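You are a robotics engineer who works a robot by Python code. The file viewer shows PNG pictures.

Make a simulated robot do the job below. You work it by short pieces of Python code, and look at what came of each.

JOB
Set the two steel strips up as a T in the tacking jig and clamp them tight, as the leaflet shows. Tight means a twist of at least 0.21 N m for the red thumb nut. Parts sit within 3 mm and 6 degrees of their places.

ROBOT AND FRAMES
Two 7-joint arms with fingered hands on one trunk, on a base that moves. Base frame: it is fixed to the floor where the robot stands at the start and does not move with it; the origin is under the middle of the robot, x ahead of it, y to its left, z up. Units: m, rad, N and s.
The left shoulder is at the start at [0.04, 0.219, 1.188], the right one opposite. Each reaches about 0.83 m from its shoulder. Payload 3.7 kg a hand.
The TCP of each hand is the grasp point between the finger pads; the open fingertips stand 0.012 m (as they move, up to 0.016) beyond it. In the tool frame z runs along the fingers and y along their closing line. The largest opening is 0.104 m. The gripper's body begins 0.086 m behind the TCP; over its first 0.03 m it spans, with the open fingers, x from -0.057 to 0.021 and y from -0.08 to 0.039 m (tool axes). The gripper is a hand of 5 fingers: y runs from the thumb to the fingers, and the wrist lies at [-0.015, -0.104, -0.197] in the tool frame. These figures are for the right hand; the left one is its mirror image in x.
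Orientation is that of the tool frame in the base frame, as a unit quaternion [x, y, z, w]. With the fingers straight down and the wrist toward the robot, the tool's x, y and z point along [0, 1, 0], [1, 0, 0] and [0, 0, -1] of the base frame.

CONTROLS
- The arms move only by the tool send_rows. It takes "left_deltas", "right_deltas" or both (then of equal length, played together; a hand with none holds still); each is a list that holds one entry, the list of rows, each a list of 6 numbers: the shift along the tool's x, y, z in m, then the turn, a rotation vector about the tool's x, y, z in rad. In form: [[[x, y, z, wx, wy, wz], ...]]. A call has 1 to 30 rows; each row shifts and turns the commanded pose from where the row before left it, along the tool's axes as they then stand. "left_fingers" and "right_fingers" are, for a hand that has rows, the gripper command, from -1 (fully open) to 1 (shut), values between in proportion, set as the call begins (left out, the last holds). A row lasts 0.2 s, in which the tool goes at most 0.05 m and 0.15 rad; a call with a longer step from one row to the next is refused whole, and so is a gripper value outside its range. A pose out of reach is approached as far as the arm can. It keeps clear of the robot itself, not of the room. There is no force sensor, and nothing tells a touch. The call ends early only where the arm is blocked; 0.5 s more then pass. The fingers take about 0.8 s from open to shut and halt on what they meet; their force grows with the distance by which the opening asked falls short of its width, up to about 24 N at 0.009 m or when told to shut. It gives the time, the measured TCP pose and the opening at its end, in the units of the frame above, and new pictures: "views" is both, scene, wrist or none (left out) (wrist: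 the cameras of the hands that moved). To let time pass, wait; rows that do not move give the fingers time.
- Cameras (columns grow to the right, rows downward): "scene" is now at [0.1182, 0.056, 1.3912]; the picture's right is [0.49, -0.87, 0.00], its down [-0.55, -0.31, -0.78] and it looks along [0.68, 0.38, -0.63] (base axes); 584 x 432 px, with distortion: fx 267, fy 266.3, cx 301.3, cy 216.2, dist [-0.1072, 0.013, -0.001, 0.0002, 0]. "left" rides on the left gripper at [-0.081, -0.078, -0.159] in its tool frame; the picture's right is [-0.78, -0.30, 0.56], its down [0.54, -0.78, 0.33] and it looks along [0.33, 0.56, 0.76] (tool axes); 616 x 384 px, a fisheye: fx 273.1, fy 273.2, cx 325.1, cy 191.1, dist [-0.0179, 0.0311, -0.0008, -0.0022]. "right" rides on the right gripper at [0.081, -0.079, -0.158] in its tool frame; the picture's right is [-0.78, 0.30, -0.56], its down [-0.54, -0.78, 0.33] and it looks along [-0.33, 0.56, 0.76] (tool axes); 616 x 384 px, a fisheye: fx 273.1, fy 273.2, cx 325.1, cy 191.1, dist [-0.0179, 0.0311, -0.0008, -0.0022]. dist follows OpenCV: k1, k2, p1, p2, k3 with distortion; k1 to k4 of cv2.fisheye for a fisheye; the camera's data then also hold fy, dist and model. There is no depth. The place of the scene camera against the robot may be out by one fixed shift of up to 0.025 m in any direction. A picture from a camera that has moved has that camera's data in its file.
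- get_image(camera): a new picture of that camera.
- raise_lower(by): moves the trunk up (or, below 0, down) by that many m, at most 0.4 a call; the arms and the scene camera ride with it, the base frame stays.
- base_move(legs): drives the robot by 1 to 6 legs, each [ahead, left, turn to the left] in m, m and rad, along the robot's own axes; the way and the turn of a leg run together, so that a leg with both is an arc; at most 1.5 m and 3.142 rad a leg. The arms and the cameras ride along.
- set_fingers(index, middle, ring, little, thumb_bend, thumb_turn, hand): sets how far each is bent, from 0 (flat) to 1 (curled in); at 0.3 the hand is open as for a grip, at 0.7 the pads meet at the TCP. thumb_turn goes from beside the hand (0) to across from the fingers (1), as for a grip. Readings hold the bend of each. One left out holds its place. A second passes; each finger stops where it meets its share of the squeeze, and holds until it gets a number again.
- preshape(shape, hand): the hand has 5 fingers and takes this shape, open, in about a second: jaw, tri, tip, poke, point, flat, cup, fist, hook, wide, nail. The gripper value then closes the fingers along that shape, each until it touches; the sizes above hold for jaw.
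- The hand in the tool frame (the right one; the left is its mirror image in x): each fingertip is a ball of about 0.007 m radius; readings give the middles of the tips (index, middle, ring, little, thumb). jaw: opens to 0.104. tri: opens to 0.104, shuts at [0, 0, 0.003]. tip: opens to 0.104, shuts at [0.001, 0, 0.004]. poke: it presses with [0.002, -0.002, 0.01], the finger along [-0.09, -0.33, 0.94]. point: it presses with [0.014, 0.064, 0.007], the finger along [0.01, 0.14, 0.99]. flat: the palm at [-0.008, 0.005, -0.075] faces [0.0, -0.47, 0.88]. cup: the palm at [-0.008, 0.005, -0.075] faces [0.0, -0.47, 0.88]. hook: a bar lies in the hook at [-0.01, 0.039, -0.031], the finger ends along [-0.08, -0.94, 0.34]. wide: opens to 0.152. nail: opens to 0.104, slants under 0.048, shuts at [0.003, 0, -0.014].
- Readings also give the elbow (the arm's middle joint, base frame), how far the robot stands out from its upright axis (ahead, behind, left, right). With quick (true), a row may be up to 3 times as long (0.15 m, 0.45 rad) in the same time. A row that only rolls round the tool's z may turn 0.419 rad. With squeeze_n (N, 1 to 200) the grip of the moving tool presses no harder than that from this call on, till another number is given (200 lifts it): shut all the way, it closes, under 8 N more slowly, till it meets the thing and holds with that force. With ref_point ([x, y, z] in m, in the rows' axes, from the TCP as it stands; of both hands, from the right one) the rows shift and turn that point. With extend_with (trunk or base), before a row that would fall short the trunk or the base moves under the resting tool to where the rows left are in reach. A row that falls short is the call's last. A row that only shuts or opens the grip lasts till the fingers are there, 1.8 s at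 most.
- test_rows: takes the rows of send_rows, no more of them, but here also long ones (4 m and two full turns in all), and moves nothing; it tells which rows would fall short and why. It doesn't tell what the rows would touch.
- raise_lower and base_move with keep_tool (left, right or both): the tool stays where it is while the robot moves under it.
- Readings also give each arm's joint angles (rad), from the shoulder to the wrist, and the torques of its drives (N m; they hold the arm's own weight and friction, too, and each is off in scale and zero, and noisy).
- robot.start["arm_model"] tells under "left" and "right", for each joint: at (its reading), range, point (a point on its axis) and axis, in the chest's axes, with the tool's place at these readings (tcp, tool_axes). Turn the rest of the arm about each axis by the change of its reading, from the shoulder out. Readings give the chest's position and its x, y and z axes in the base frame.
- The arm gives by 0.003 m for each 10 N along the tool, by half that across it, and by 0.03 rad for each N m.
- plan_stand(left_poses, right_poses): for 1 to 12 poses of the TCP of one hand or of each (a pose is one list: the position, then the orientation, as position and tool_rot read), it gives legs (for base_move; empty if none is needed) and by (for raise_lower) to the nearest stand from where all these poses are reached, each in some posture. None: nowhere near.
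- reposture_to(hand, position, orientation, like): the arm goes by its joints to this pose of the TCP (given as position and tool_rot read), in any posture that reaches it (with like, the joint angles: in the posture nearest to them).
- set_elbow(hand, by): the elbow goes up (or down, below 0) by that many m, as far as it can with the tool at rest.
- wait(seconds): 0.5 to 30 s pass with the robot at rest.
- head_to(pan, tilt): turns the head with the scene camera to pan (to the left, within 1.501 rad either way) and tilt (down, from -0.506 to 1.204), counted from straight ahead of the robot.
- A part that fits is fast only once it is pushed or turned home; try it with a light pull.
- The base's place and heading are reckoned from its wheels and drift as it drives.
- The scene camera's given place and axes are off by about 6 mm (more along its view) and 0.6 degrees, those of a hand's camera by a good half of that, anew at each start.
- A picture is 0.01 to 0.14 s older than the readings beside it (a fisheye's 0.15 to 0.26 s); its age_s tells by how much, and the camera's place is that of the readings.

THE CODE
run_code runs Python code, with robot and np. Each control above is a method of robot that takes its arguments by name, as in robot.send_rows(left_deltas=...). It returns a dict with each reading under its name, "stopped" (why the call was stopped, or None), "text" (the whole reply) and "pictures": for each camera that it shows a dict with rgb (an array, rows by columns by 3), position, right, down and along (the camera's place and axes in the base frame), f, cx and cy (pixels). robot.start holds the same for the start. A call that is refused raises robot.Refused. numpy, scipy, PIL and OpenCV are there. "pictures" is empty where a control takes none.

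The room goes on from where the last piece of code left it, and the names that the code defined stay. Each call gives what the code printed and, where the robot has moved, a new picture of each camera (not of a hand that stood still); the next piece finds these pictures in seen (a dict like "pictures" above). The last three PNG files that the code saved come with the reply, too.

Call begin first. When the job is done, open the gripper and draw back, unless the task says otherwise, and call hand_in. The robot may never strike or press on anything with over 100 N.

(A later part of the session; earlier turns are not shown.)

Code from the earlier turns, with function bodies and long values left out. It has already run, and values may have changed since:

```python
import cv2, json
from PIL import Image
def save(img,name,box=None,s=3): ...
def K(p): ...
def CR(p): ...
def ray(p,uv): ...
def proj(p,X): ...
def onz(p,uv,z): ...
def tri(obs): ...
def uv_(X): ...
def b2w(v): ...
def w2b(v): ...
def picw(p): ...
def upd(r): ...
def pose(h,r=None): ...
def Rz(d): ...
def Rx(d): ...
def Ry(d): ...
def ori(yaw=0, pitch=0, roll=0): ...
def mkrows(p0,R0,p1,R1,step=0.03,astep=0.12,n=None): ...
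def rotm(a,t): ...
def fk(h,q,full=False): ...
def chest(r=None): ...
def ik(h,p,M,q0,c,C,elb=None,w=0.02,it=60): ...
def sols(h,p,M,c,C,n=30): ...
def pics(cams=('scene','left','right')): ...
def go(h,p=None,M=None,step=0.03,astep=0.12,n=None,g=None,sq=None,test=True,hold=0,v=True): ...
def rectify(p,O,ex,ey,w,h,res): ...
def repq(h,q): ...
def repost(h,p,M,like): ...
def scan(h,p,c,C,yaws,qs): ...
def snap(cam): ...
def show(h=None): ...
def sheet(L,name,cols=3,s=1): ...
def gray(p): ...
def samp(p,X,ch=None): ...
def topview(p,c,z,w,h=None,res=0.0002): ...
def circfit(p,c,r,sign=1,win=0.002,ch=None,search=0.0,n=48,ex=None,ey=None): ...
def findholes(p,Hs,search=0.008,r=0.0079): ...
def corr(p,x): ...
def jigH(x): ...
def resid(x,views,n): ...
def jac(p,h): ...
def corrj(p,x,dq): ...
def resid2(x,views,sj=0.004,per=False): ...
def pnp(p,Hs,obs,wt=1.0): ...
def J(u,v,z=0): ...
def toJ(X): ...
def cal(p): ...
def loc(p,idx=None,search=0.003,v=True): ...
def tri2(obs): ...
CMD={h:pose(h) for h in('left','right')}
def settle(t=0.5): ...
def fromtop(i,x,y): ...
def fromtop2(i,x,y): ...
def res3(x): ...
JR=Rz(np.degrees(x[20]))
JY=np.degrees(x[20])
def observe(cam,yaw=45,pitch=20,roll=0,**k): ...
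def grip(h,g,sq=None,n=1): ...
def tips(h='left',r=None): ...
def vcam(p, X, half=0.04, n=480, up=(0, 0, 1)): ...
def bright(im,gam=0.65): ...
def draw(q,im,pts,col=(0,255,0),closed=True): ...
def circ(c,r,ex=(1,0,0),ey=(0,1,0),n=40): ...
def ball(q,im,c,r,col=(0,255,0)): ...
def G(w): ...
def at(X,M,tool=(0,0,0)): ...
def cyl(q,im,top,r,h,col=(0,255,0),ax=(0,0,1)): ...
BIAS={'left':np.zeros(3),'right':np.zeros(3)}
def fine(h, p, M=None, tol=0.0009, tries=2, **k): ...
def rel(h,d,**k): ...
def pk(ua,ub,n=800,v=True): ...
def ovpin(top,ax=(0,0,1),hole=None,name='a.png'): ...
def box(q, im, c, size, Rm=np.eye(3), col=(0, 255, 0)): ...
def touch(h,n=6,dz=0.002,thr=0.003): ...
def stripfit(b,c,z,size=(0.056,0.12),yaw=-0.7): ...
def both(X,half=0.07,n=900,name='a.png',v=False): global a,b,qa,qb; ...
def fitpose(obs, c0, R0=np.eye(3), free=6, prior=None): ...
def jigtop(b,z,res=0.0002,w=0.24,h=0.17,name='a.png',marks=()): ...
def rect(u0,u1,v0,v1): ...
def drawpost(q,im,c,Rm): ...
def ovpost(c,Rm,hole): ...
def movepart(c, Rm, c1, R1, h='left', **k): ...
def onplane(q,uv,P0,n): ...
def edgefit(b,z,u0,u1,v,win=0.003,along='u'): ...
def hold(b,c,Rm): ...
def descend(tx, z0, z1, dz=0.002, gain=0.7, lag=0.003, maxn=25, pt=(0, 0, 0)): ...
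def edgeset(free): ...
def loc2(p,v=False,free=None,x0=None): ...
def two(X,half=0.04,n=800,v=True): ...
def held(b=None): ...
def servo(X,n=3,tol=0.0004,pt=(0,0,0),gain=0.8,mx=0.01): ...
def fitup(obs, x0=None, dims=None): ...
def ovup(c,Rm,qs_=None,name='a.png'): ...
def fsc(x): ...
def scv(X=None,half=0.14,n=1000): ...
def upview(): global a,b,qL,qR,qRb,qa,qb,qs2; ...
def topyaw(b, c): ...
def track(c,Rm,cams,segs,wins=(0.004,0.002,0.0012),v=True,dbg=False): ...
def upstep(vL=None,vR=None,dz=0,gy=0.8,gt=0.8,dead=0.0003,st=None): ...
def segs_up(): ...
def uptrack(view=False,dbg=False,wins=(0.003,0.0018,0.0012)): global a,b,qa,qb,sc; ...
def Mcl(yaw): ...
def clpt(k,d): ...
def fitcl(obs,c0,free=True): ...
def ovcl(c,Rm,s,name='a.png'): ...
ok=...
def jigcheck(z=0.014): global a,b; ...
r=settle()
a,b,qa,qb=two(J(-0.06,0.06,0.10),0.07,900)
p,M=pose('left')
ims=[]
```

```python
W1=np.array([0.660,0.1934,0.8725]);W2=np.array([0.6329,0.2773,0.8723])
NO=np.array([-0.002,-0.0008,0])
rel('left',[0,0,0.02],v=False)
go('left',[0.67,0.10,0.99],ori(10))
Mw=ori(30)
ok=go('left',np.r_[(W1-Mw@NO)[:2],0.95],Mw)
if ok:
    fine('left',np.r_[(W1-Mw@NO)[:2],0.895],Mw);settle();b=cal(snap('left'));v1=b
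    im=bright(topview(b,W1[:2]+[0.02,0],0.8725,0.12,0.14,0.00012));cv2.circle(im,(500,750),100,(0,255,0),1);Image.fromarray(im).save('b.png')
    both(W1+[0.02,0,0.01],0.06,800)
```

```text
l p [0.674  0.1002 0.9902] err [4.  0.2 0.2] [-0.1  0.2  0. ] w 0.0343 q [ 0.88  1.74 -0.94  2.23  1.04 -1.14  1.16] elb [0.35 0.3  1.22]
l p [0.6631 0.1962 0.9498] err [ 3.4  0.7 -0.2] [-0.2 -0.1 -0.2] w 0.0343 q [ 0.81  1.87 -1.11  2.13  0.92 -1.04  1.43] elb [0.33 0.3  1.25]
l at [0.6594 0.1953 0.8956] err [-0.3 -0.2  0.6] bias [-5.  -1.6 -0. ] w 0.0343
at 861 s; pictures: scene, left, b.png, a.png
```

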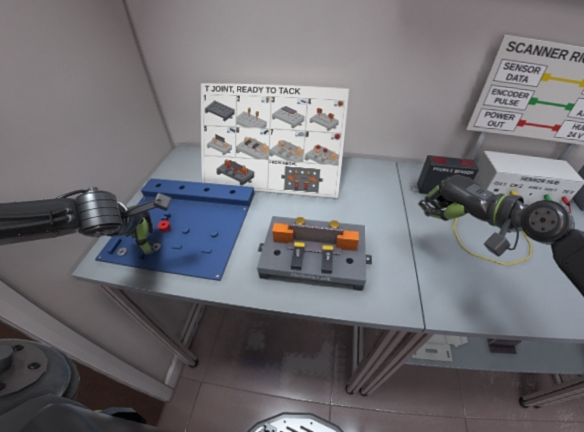

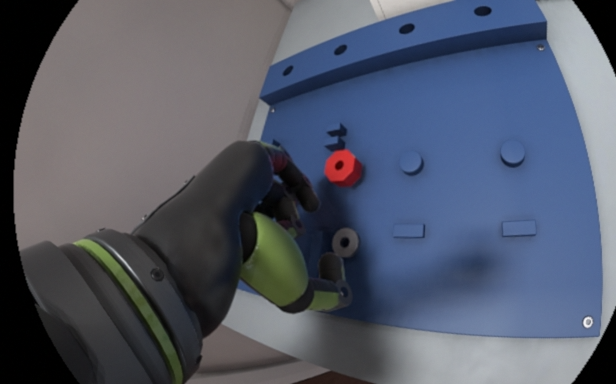

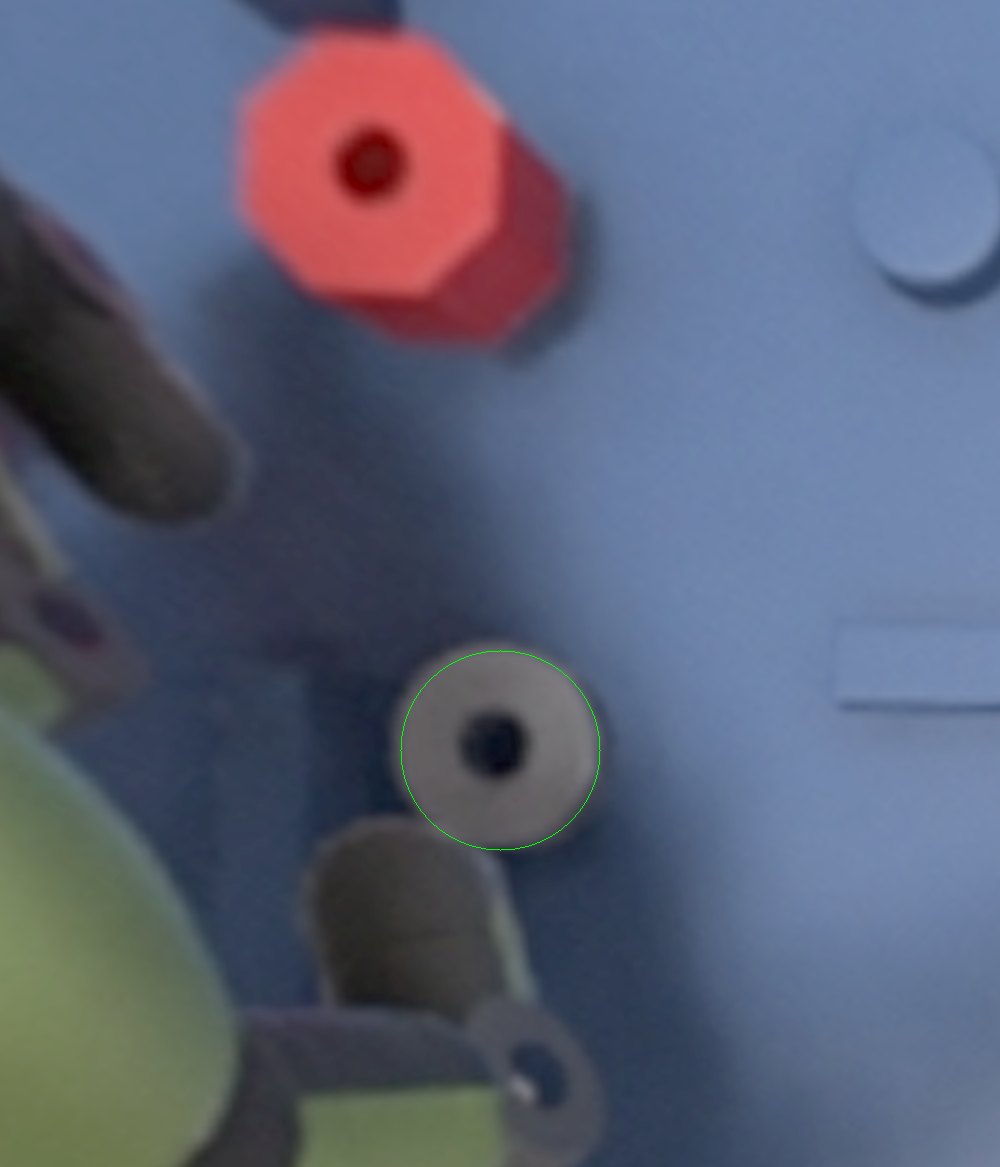

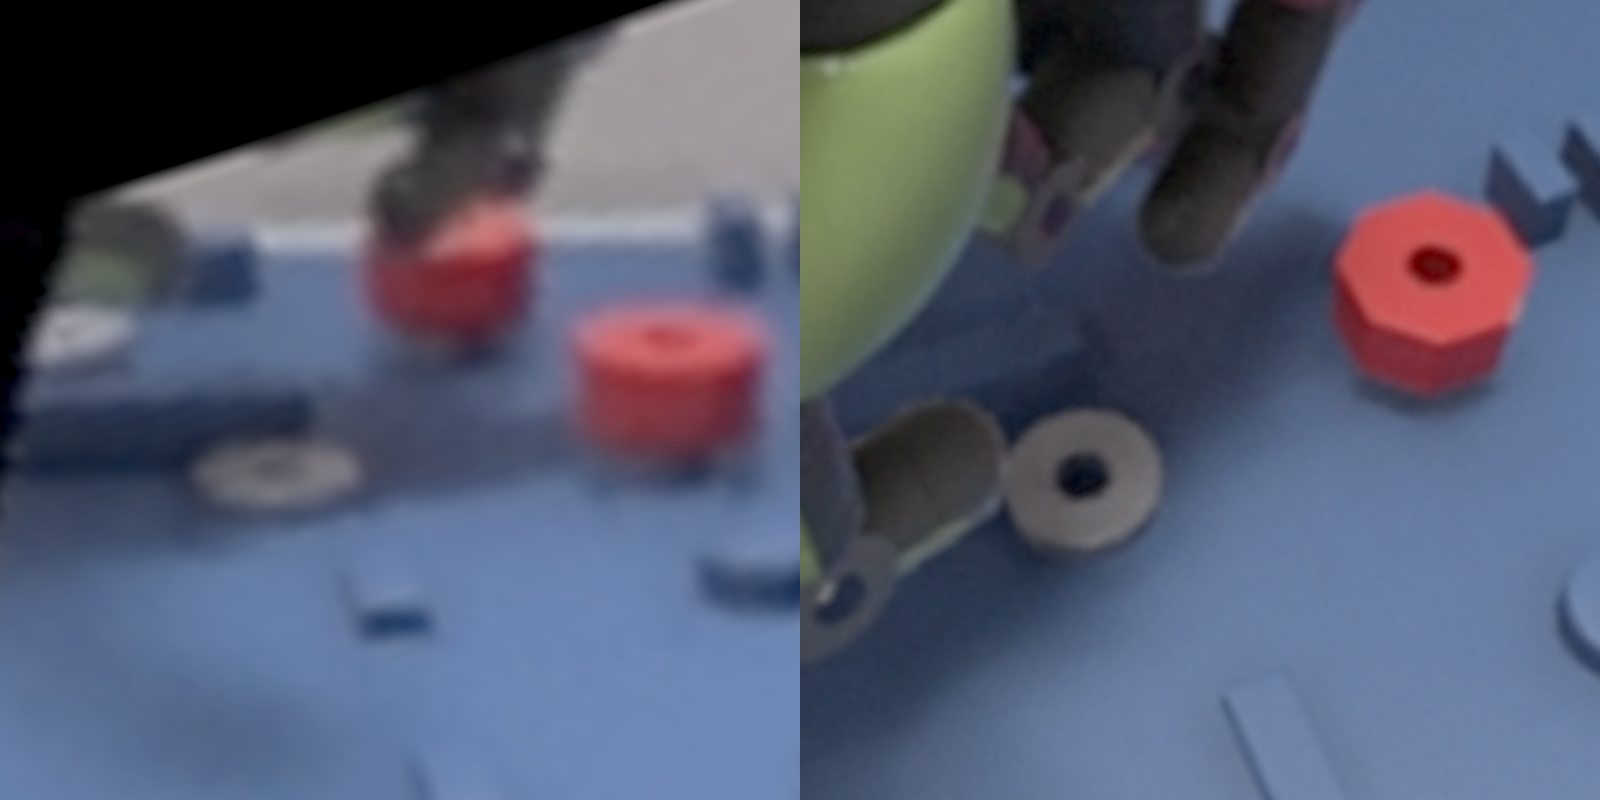

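```python
W1=np.array([0.6604,0.1938,0.873])
fine('left',np.r_[(W1-Mw@NO)[:2],0.868],Mw,step=0.006);r=settle();print(np.round(np.array(r['left_fingertips'])[[0,4]]*1000,1))
both(W1+[0.01,0,0.005],0.05,800)
p,M=pose('left');T=np.array(r['left_fingertips'])[[0,4]];Tw=p+T@M.T;print(Tw,Tw.mean(0))
im=bright(topview(b,W1[:2],0.873,0.08,0.08,0.0001));cv2.circle(im,(400,400),120,(0,255,0),1);Image.fromarray(im).save('b.png')
```

```text
l at [0.6598 0.1955 0.8675] err [-0.3 -0.5 -0.5] bias [-4.5 -1.  -1.1] w 0.0343
[[ -2.   23.7 -13.9]
 [ -1.9 -25.3 -14.9]]
[[0.6814 0.2055 0.8815]
 [0.6388 0.1813 0.8825]] [0.6601 0.1934 0.882 ]
at 864 s; pictures: scene, left, a.png, b.png
```

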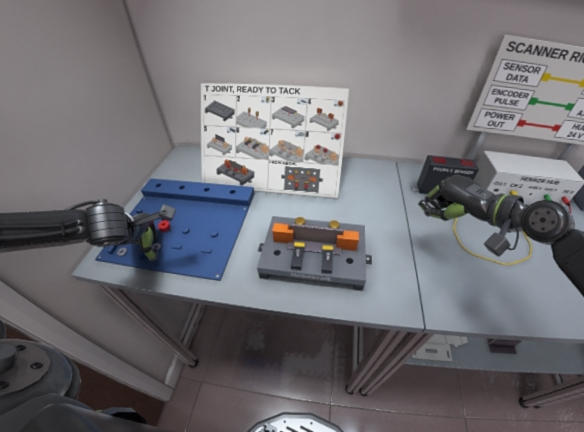

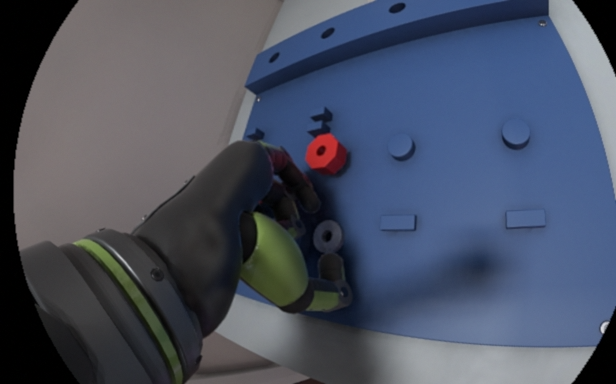

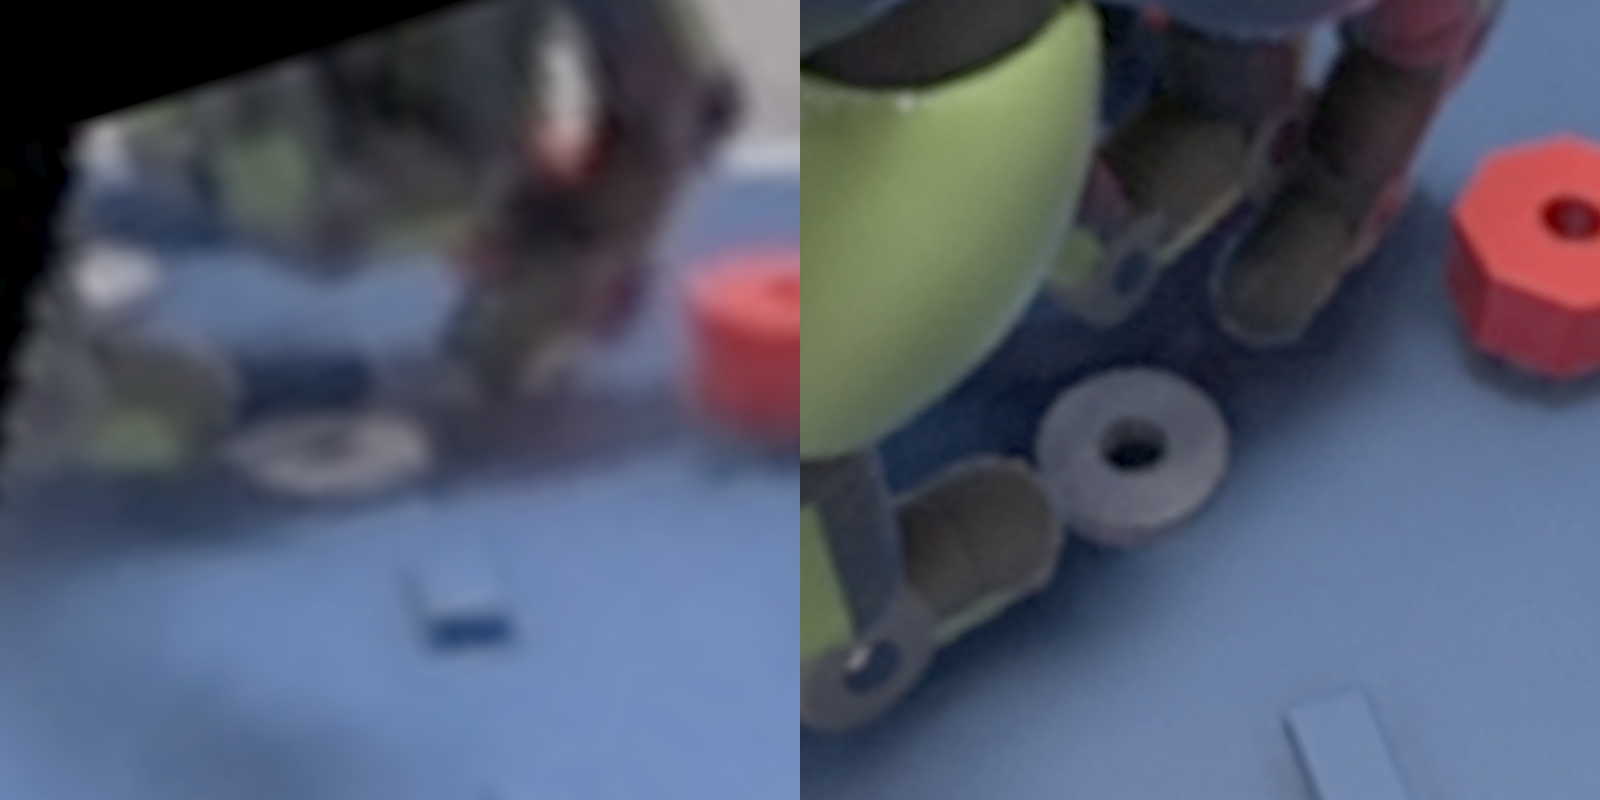

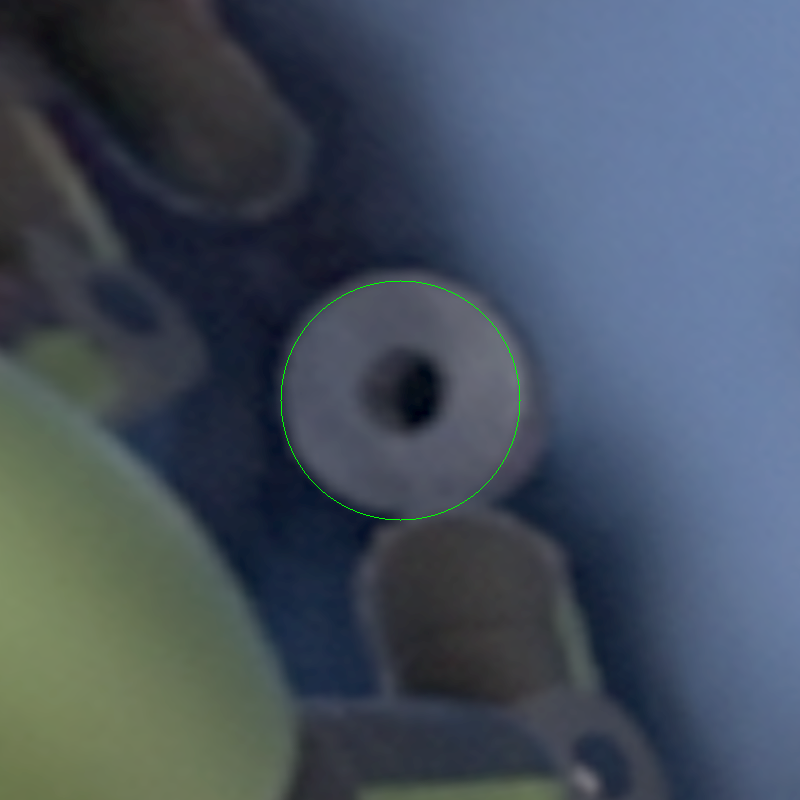

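```python
z0=pose('left')[0][2];c0=CMD['left'][0][2]
for i in range(7):
    rel('left',[0,0,-0.0015],v=False,test=False);r=settle();p,_=pose('left')
    lag=(p[2]-z0)-(CMD['left'][0][2]-c0);print(np.round(p,4),round(lag*1000,1),np.round(np.array(r['left_fingertips'])[[0,4]].ravel()*1000,1),r['left_joint torques'])
    if lag>0.0022: break
both(W1+[0.0,0,0.005],0.04,800)
```

```text
[0.6599 0.1963 0.865 ] -1.1 [ -2.   23.7 -13.9  -1.9 -25.3 -14.9] [4.71, 10.16, 5.29, 0.48, -0.77, -0.06, 0.04]
[0.6604 0.1955 0.864 ] -0.6 [ -2.   23.7 -13.9  -1.9 -25.3 -14.9] [4.42, 9.84, 5.06, 0.4, -0.73, -0.05, 0.04]
[0.6602 0.1959 0.8632] 0.1 [ -2.   23.7 -13.9  -1.9 -25.3 -14.9] [4.43, 10.55, 5.32, 0.54, -0.79, -0.05, 0.03]
[0.6605 0.196  0.86  ] -1.6 [ -2.   23.7 -13.9  -1.9 -25.3 -14.9] [4.56, 9.8, 5.13, 0.66, -0.78, -0.06, 0.04]
[0.6607 0.1962 0.8586] -1.5 [ -2.   23.7 -13.9  -1.9 -25.3 -14.9] [4.19, 10.1, 5.11, 0.61, -0.71, -0.07, 0.03]
[0.6611 0.1962 0.8586] -0.0 [ -2.   23.7 -13.9  -1.9 -25.3 -14.9] [3.51, 9.05, 4.32, 0.99, -0.52, 0.09, 0.06]
[0.661  0.1961 0.8584] 1.3 [ -2.   23.7 -13.9  -1.9 -25.3 -14.9] [3.13, 9.58, 3.68, 0.64, -0.41, -0.18, -0.03]
at 871 s; pictures: scene, left, a.png
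```

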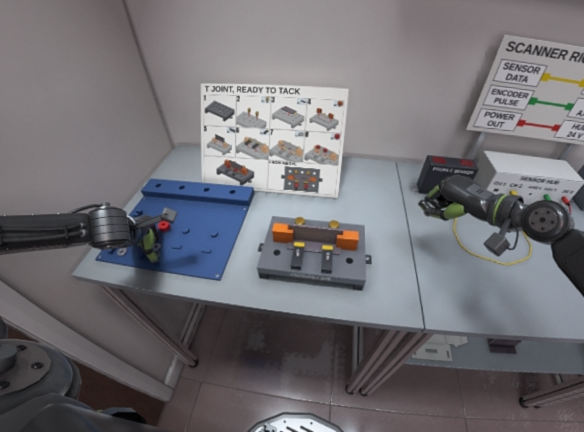

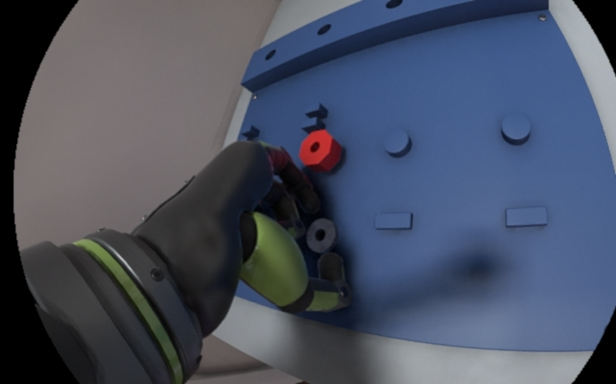

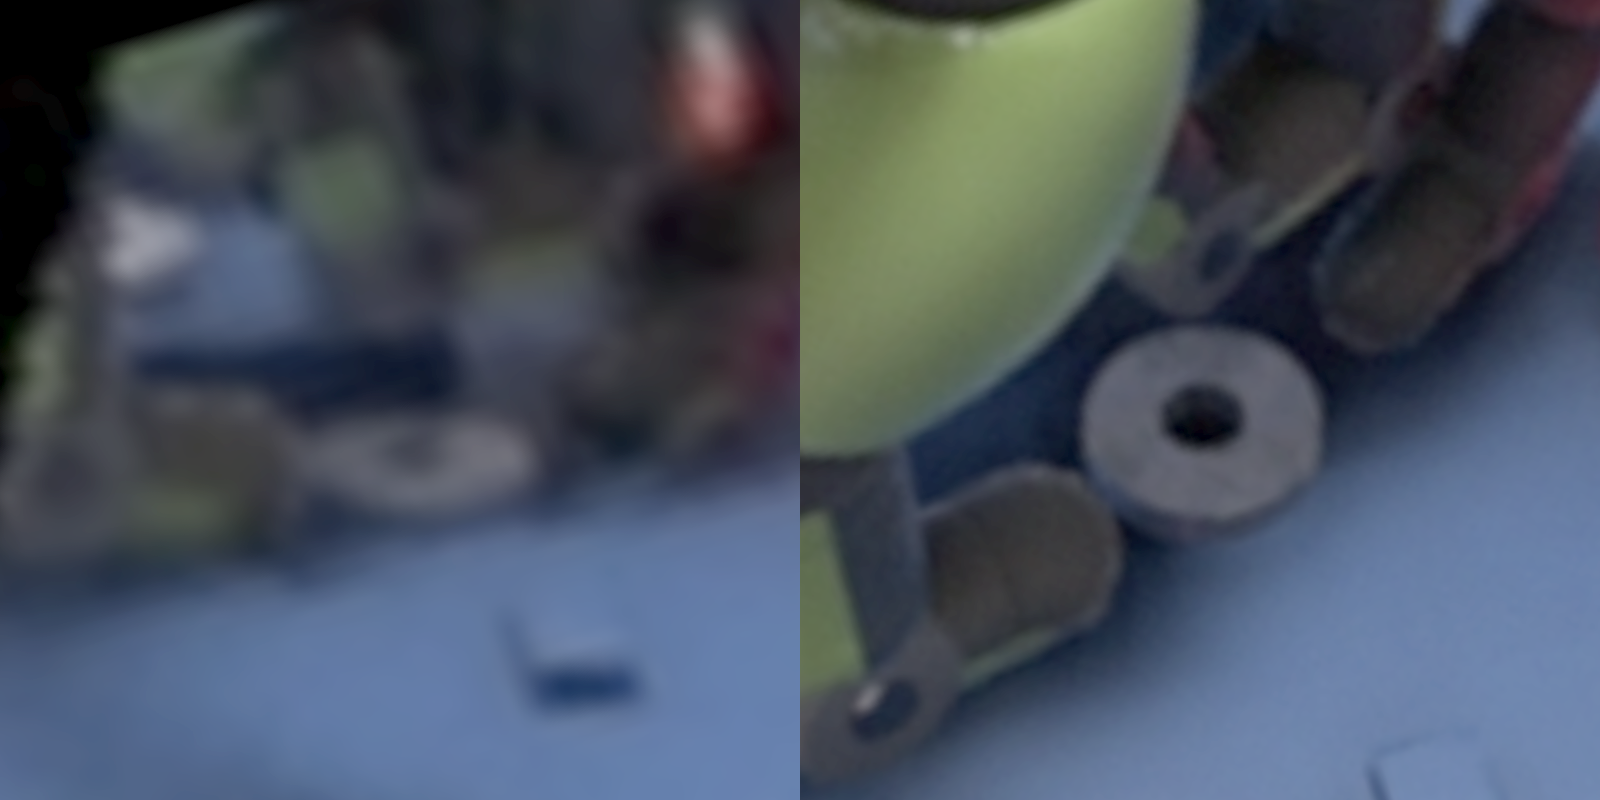

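```python
rel('left',[0,0,0.0008],v=False,test=False)
r=grip('left',1,sq=5);r=settle();print(r['left_grip_width'],np.round(np.array(r['left_fingertips'])[[0,4]].ravel()*1000,1));show('left')
both(W1+[0.0,0,0.005],0.04,700);ims=[bright(qa['rgb']),bright(qb['rgb'])]
rel('left',[0,0,0.016],step=0.008,test=False);r=settle();print(r['left_grip_width'],np.round(np.array(r['left_fingertips'])[[0,4]].ravel()*1000,1))
both(W1+[0.0,0,0.012],0.04,700);sheet(ims+[bright(qa['rgb']),bright(qb['rgb'])],'a.png',2)
```

```text
0.0193 [ -2.8  11.5 -13.   -1.8 -23.1 -14.6]
l p [0.6605 0.1968 0.8584] err [4.9 1.9 1.2] [-0.1 -0.2 -0.1] w 0.0193 q [ 0.71  1.74 -1.29  2.05  0.62 -0.91  1.67] elb [0.35 0.29 1.21]
l p [0.6597 0.1964 0.8745] err [4.1 1.5 1.3] [ 0.  -0.2 -0.2] w 0.016 q [ 0.72  1.76 -1.26  2.08  0.67 -0.93  1.63] elb [0.35 0.3  1.22]
0.0167 [ -3.3  13.1 -12.5  -2.4 -20.3 -14.6]
at 874 s; pictures: scene, left, a.png
```

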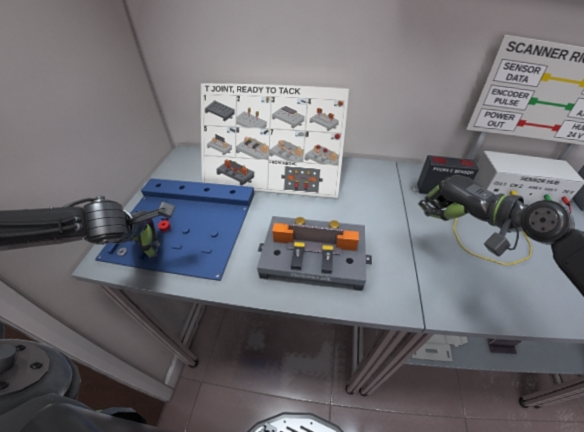

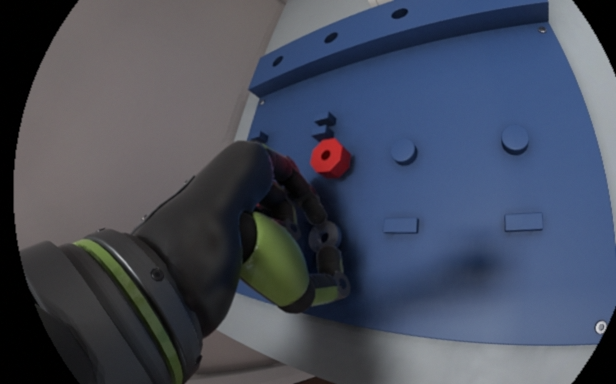

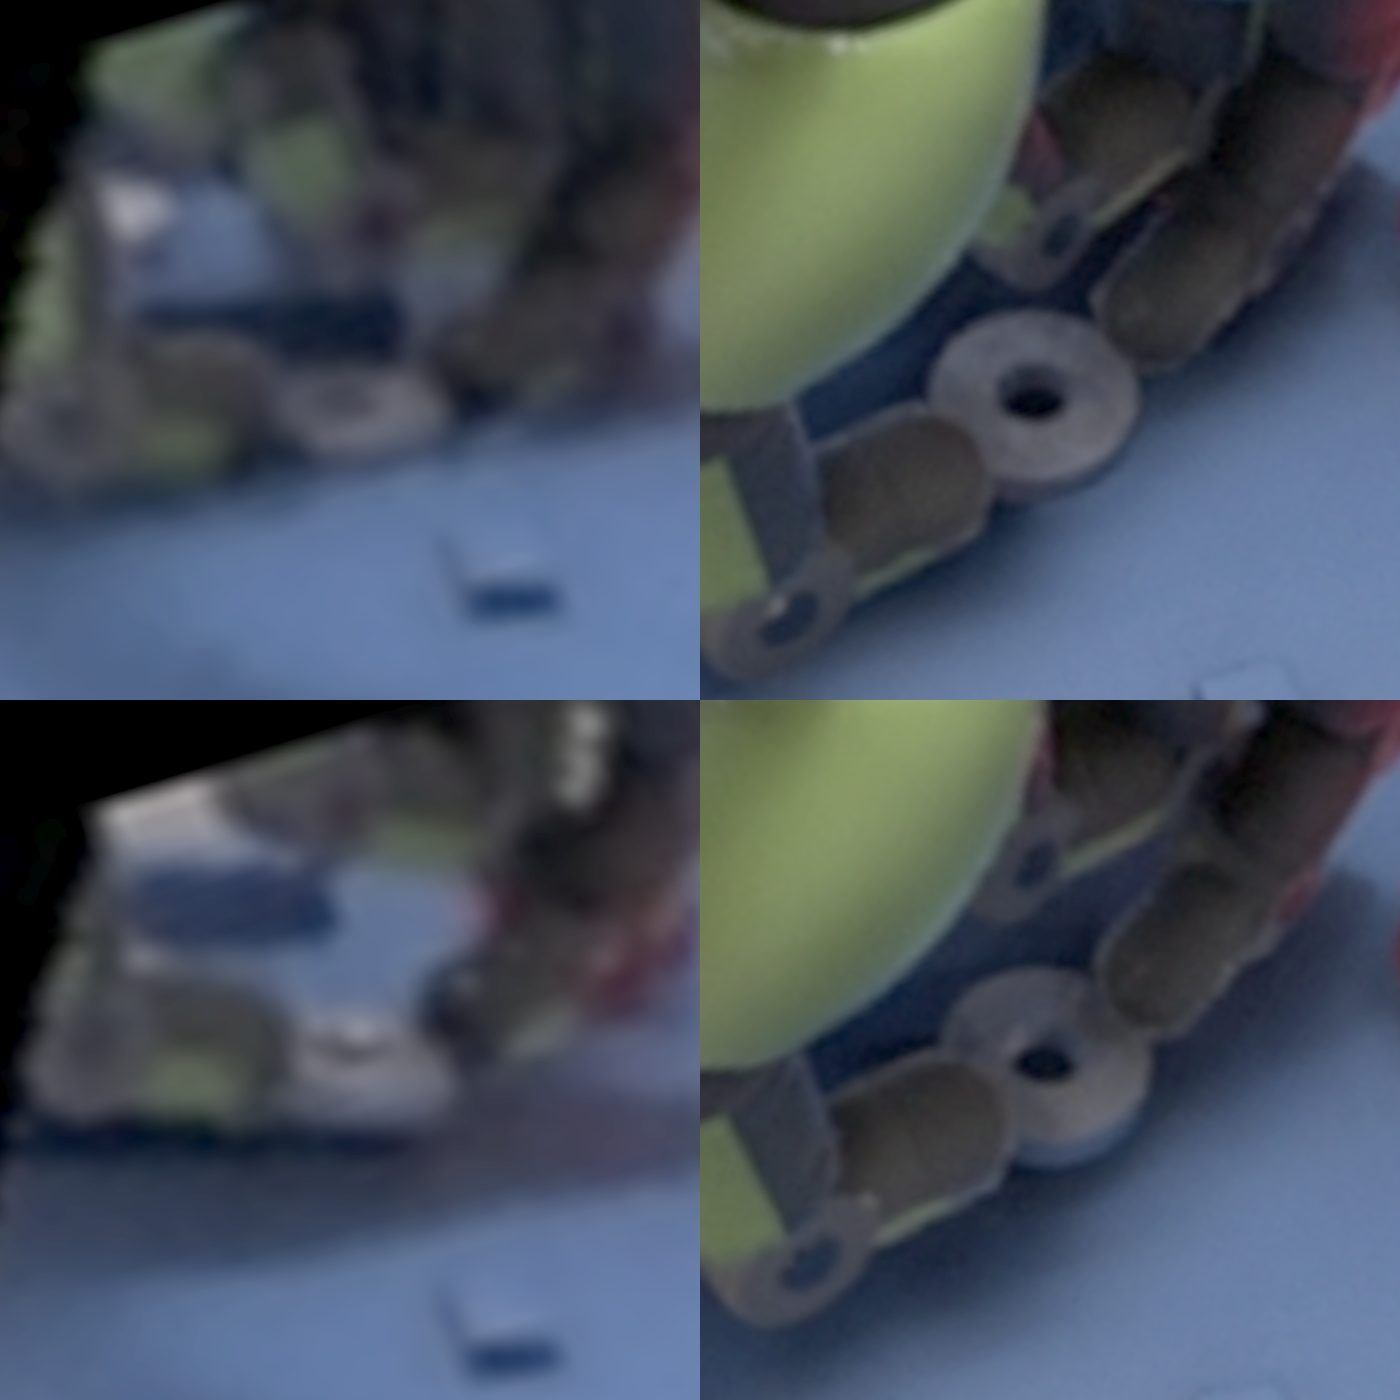

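```python
def inhand(half=0.03,n=600,off=(-0.002,-0.003,-0.01)):
    b=cal(snap('left'));p,M=pose('left');X=p+M@np.array(off)
    return bright(vcam(b,X,half,n,up=-M[:,2])['rgb'])
ims=[inhand()]
r=upd(robot.wait(seconds=1.5));print(r['left_grip_width']);ims.append(inhand())
rel('left',[0,0,0.03],step=0.008,v=False);go('left',[0.665,0.10,0.915],ori(-30),step=0.012,astep=0.08);r=settle();print(r['left_grip_width']);ims.append(inhand())
sheet(ims,'a.png',3)
```

```text
0.0167
l p [0.6693 0.1003 0.9145] err [ 4.3  0.3 -0.5] [ 0.   0.3 -0.2] w 0.0158 q [ 0.66  1.78 -1.06  2.02  1.49 -0.51  0.1 ] elb [0.35 0.3  1.23]
0.0158
at 880 s; pictures: scene, left, a.png
```

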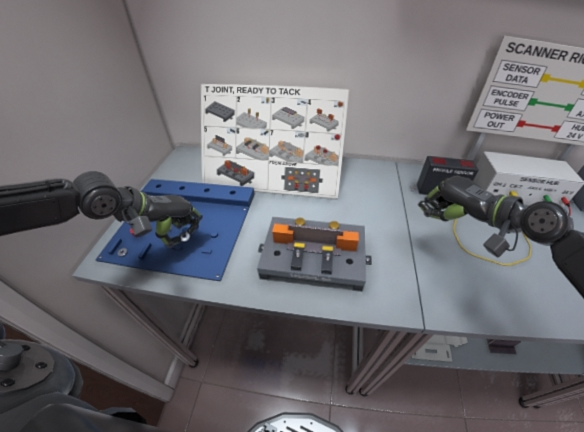

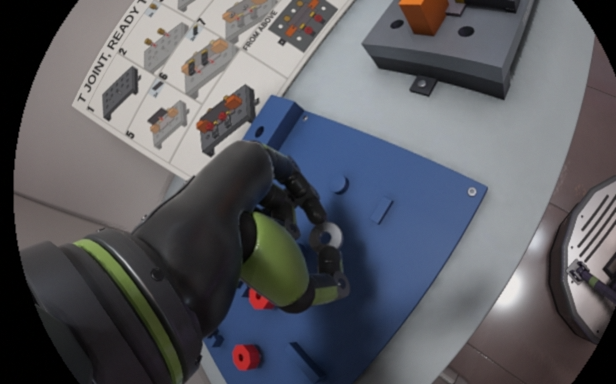

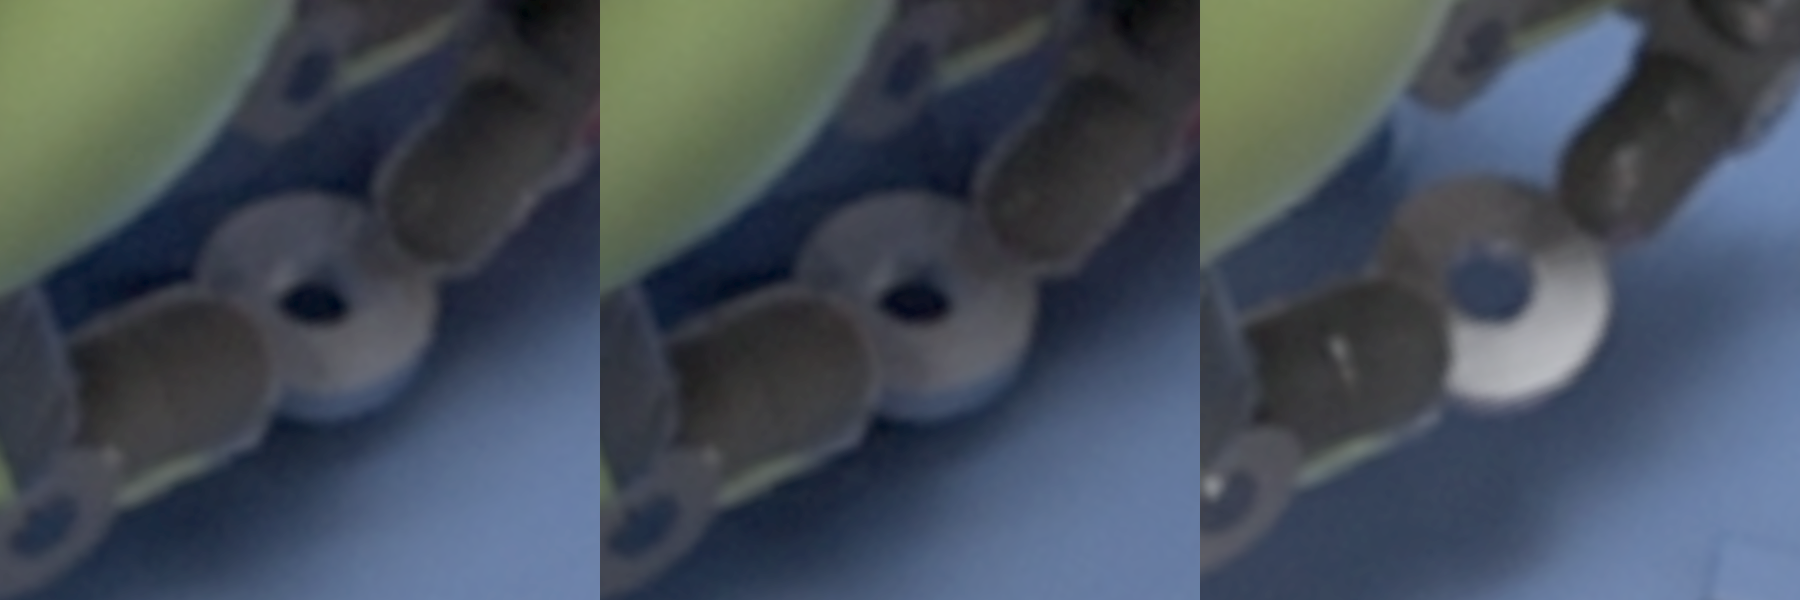

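```python
ims=[inhand()]
r=upd(robot.wait(seconds=1.0));print(r['left_grip_width'],np.round(np.array(r['left_fingertips'])[[0,4]].ravel()*1000,1));ims.append(inhand())
p,M=pose('left');a=loc2(snap('right'));ims.append(bright(vcam(a,p+M@[0,0,-0.012],0.03,600)['rgb']))
sheet(ims,'a.png',3)
```

```text
0.0158 [ -2.9  11.8 -14.3  -1.7 -20.2 -14.1]
at 881 s; pictures: scene, a.png
```

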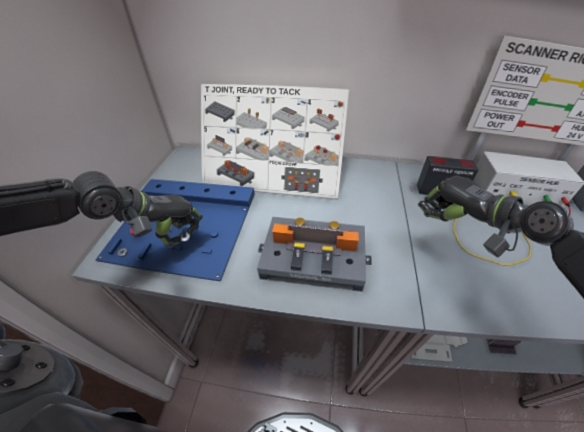

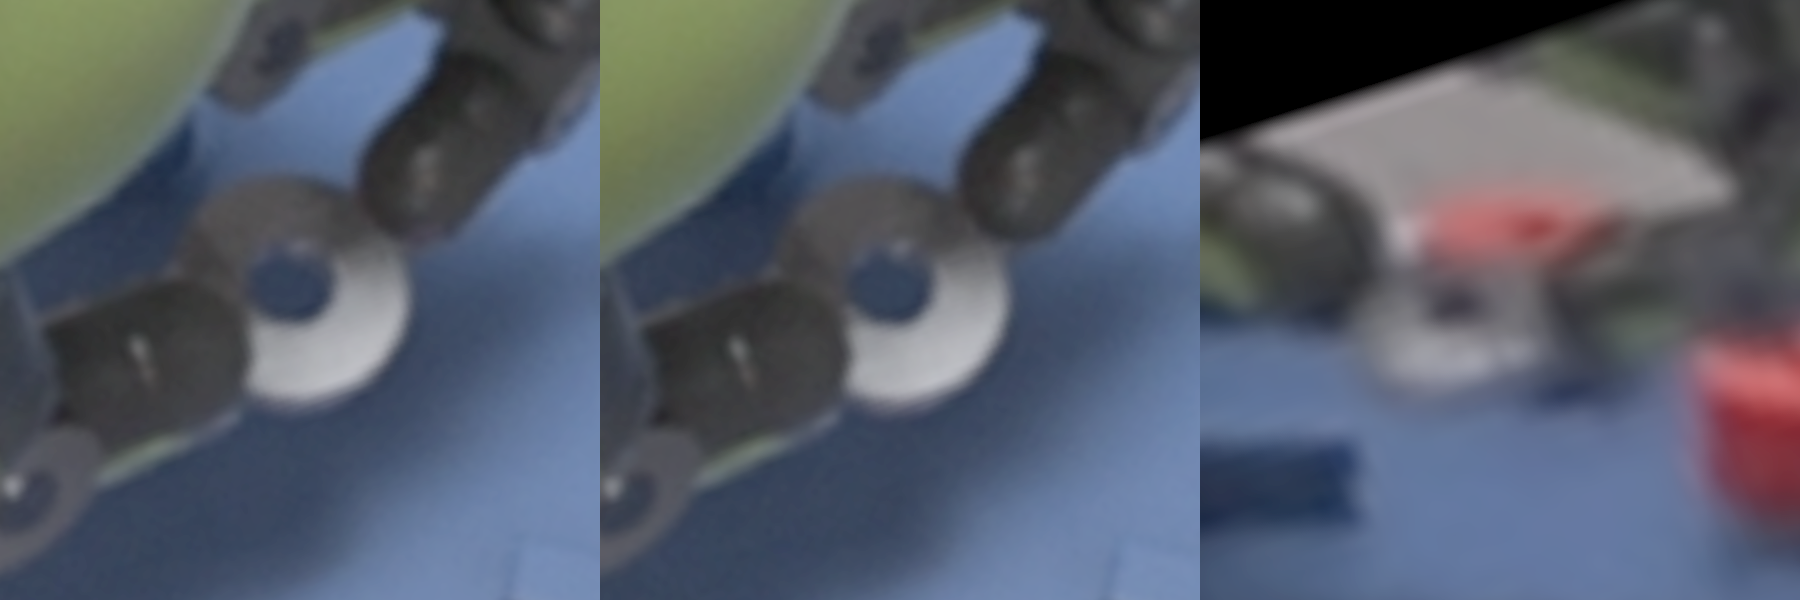

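```python
b=cal(snap('left'));v3=b
im=bright(topview(b,(0.72,0.10),0.874,0.14,0.07,0.0001));Image.fromarray(im).save('b.png')
im=bright(topview(v1,(0.72,0.10),0.874,0.14,0.07,0.0001));Image.fromarray(im).save('c.png')
```

```text
at 881 s; pictures: b.png, c.png
```

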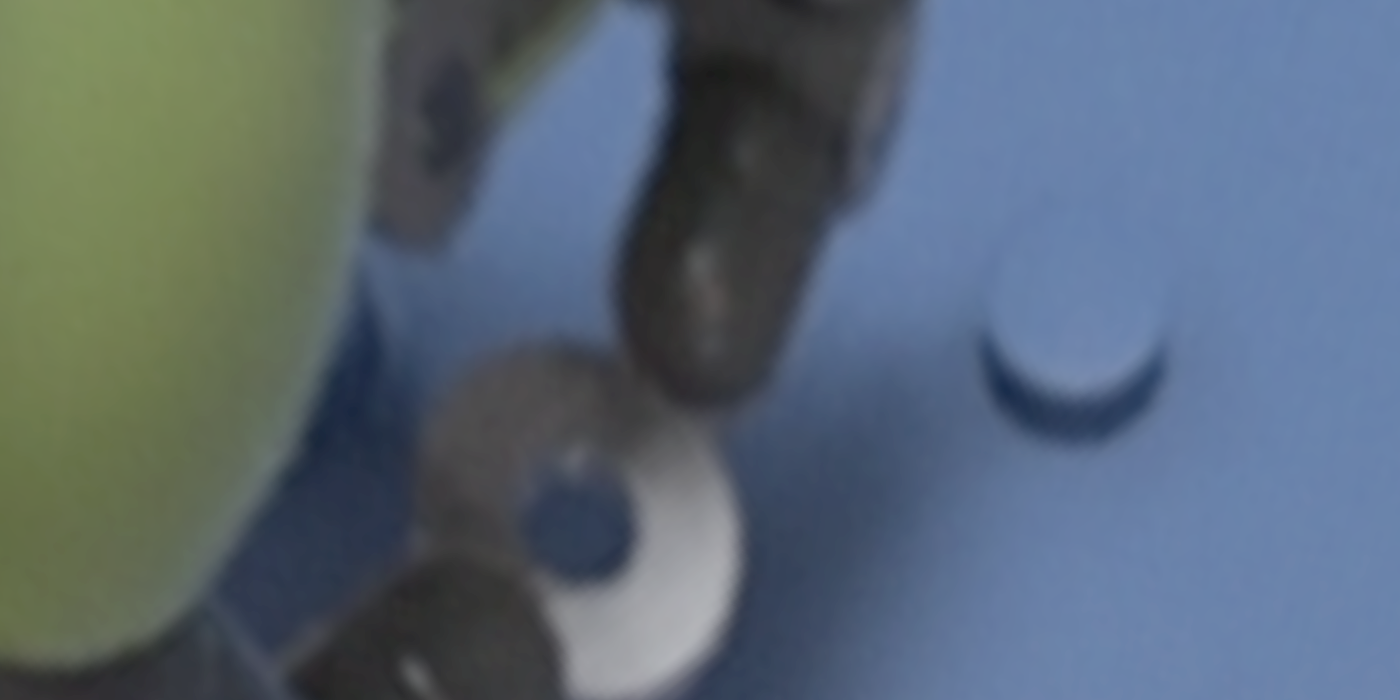

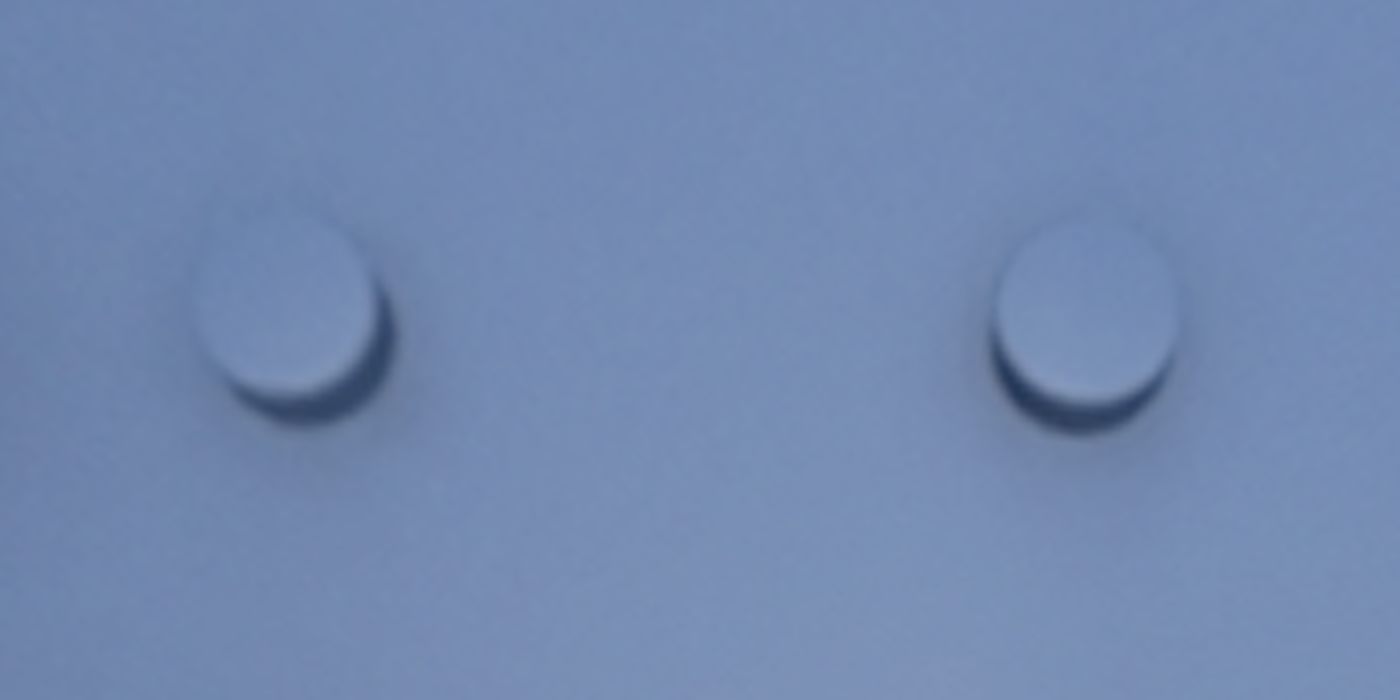

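```python
BP=np.array([0.723,0.062,0.8765]);Mw=ori(-30);WO=np.array([-0.002,-0.004,0])
go('left',np.r_[(BP-Mw@WO)[:2],0.905]+BIAS['left'],Mw,step=0.012,v=False)
fine('left',np.r_[(BP-Mw@WO)[:2],0.876],Mw,step=0.006)
both(BP+[0,0,0.005],0.035,800)
ims=[]
for q in(qa,qb):
    im=bright(q['rgb']);cyl(q,im,BP,0.009,0.0065,(0,255,255));ims.append(im)
sheet(ims,'a.png',2)
```

```text
l at [0.7269 0.0612 0.8757] err [-0.6 -0.5 -0.3] bias [-4.2 -1.4  0.2] w 0.0174
at 887 s; pictures: scene, left, a.png
```

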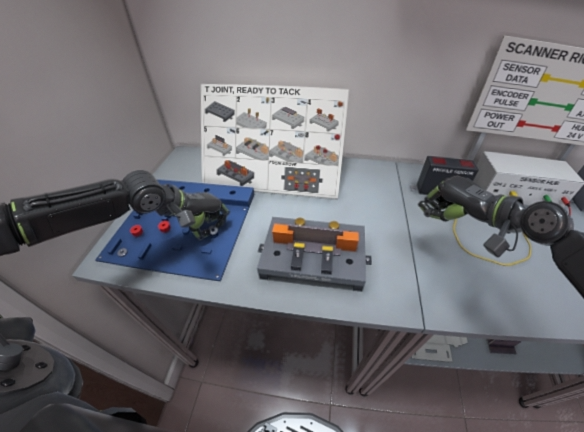

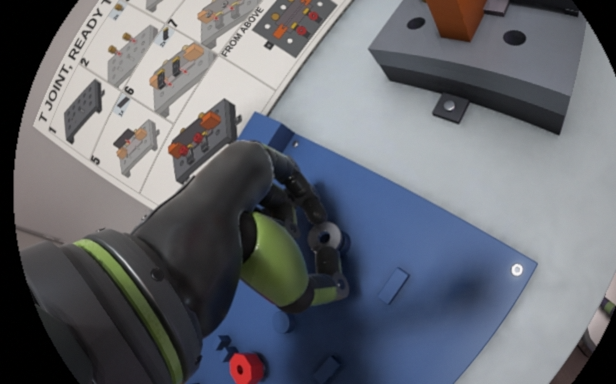

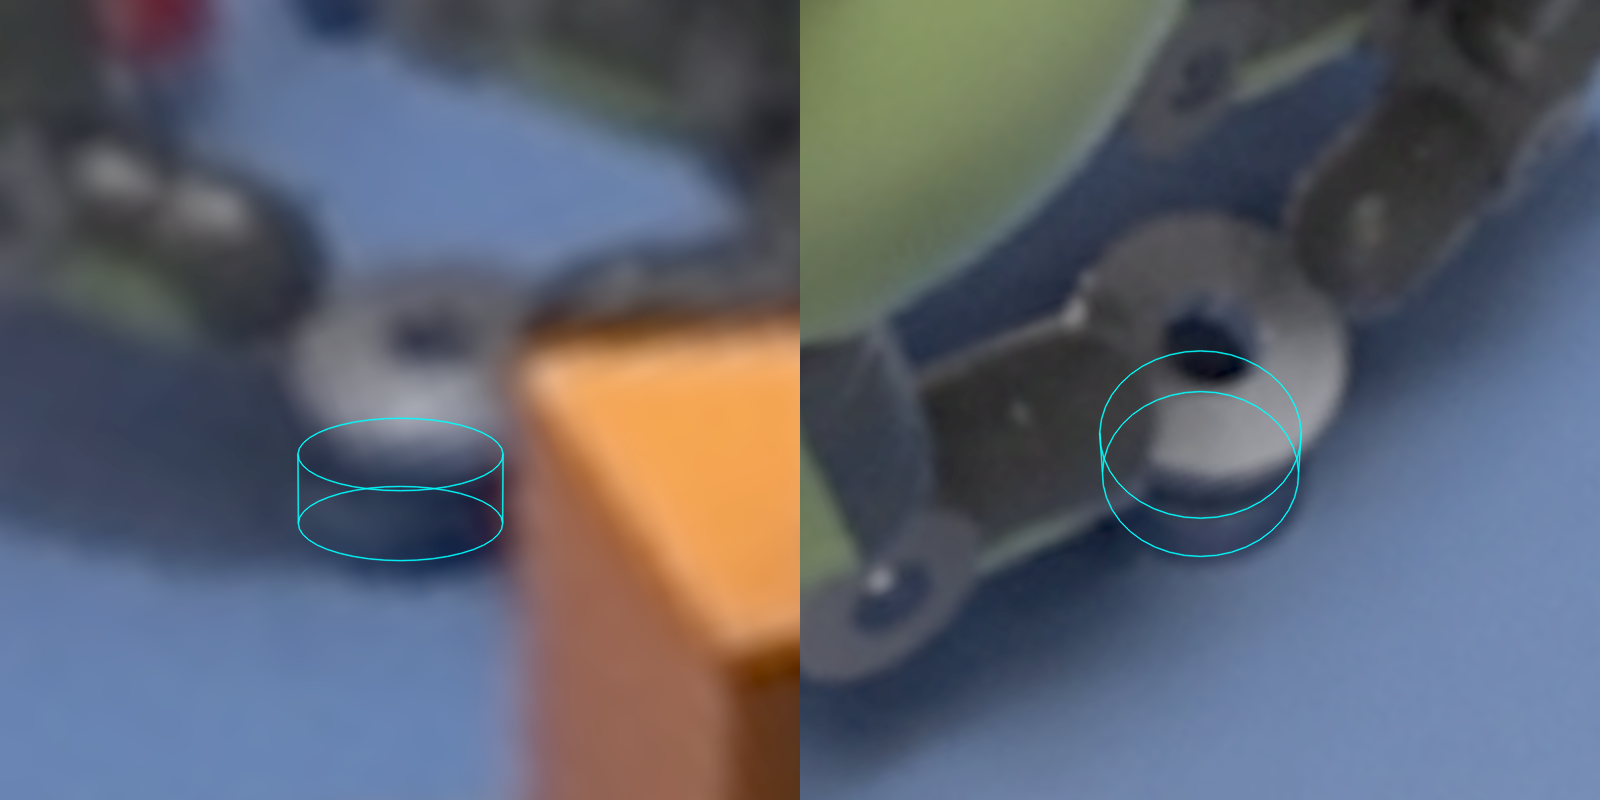

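```python
rel('left',[0,0.0008,-0.005],step=0.002,v=False,test=False);settle()
z0=pose('left')[0][2];c0=CMD['left'][0][2]
for i in range(4):
    rel('left',[0,0,-0.0015],v=False,test=False);r=settle();p,_=pose('left')
    lag=(p[2]-z0)-(CMD['left'][0][2]-c0);print(np.round(p,4),round(lag*1000,1),r['left_grip_width'],r['left_joint torques'])
    if lag>0.002: break
def bview(B=None,half=0.035):
    B=BP if B is None else B
    both(B+[0,0,0.003],half,800);ims=[]
    for q in(qa,qb):
        im=bright(q['rgb']);cyl(q,im,B,0.009,0.0065,(0,255,255));draw(q,im,circ(B+[0,0,0.004],0.012),(0,255,0));ims.append(im)
    sheet(ims,'a.png',2)
bview()
```

```text
[0.7288 0.0612 0.8695] 0.5 0.0167 [7.6, 9.33, 6.0, 1.23, -0.21, 0.66, 0.05]
[0.7278 0.0615 0.8672] -0.3 0.0168 [6.8, 9.11, 5.66, 1.16, -0.29, 0.48, 0.02]
[0.7271 0.0622 0.8678] 1.8 0.0171 [6.34, 8.82, 4.44, 0.65, -0.35, 0.36, -0.01]
[0.727  0.0615 0.8683] 3.8 0.0175 [5.96, 8.62, 4.27, 0.63, -0.32, 0.3, -0.03]
at 893 s; pictures: scene, left, a.png
```

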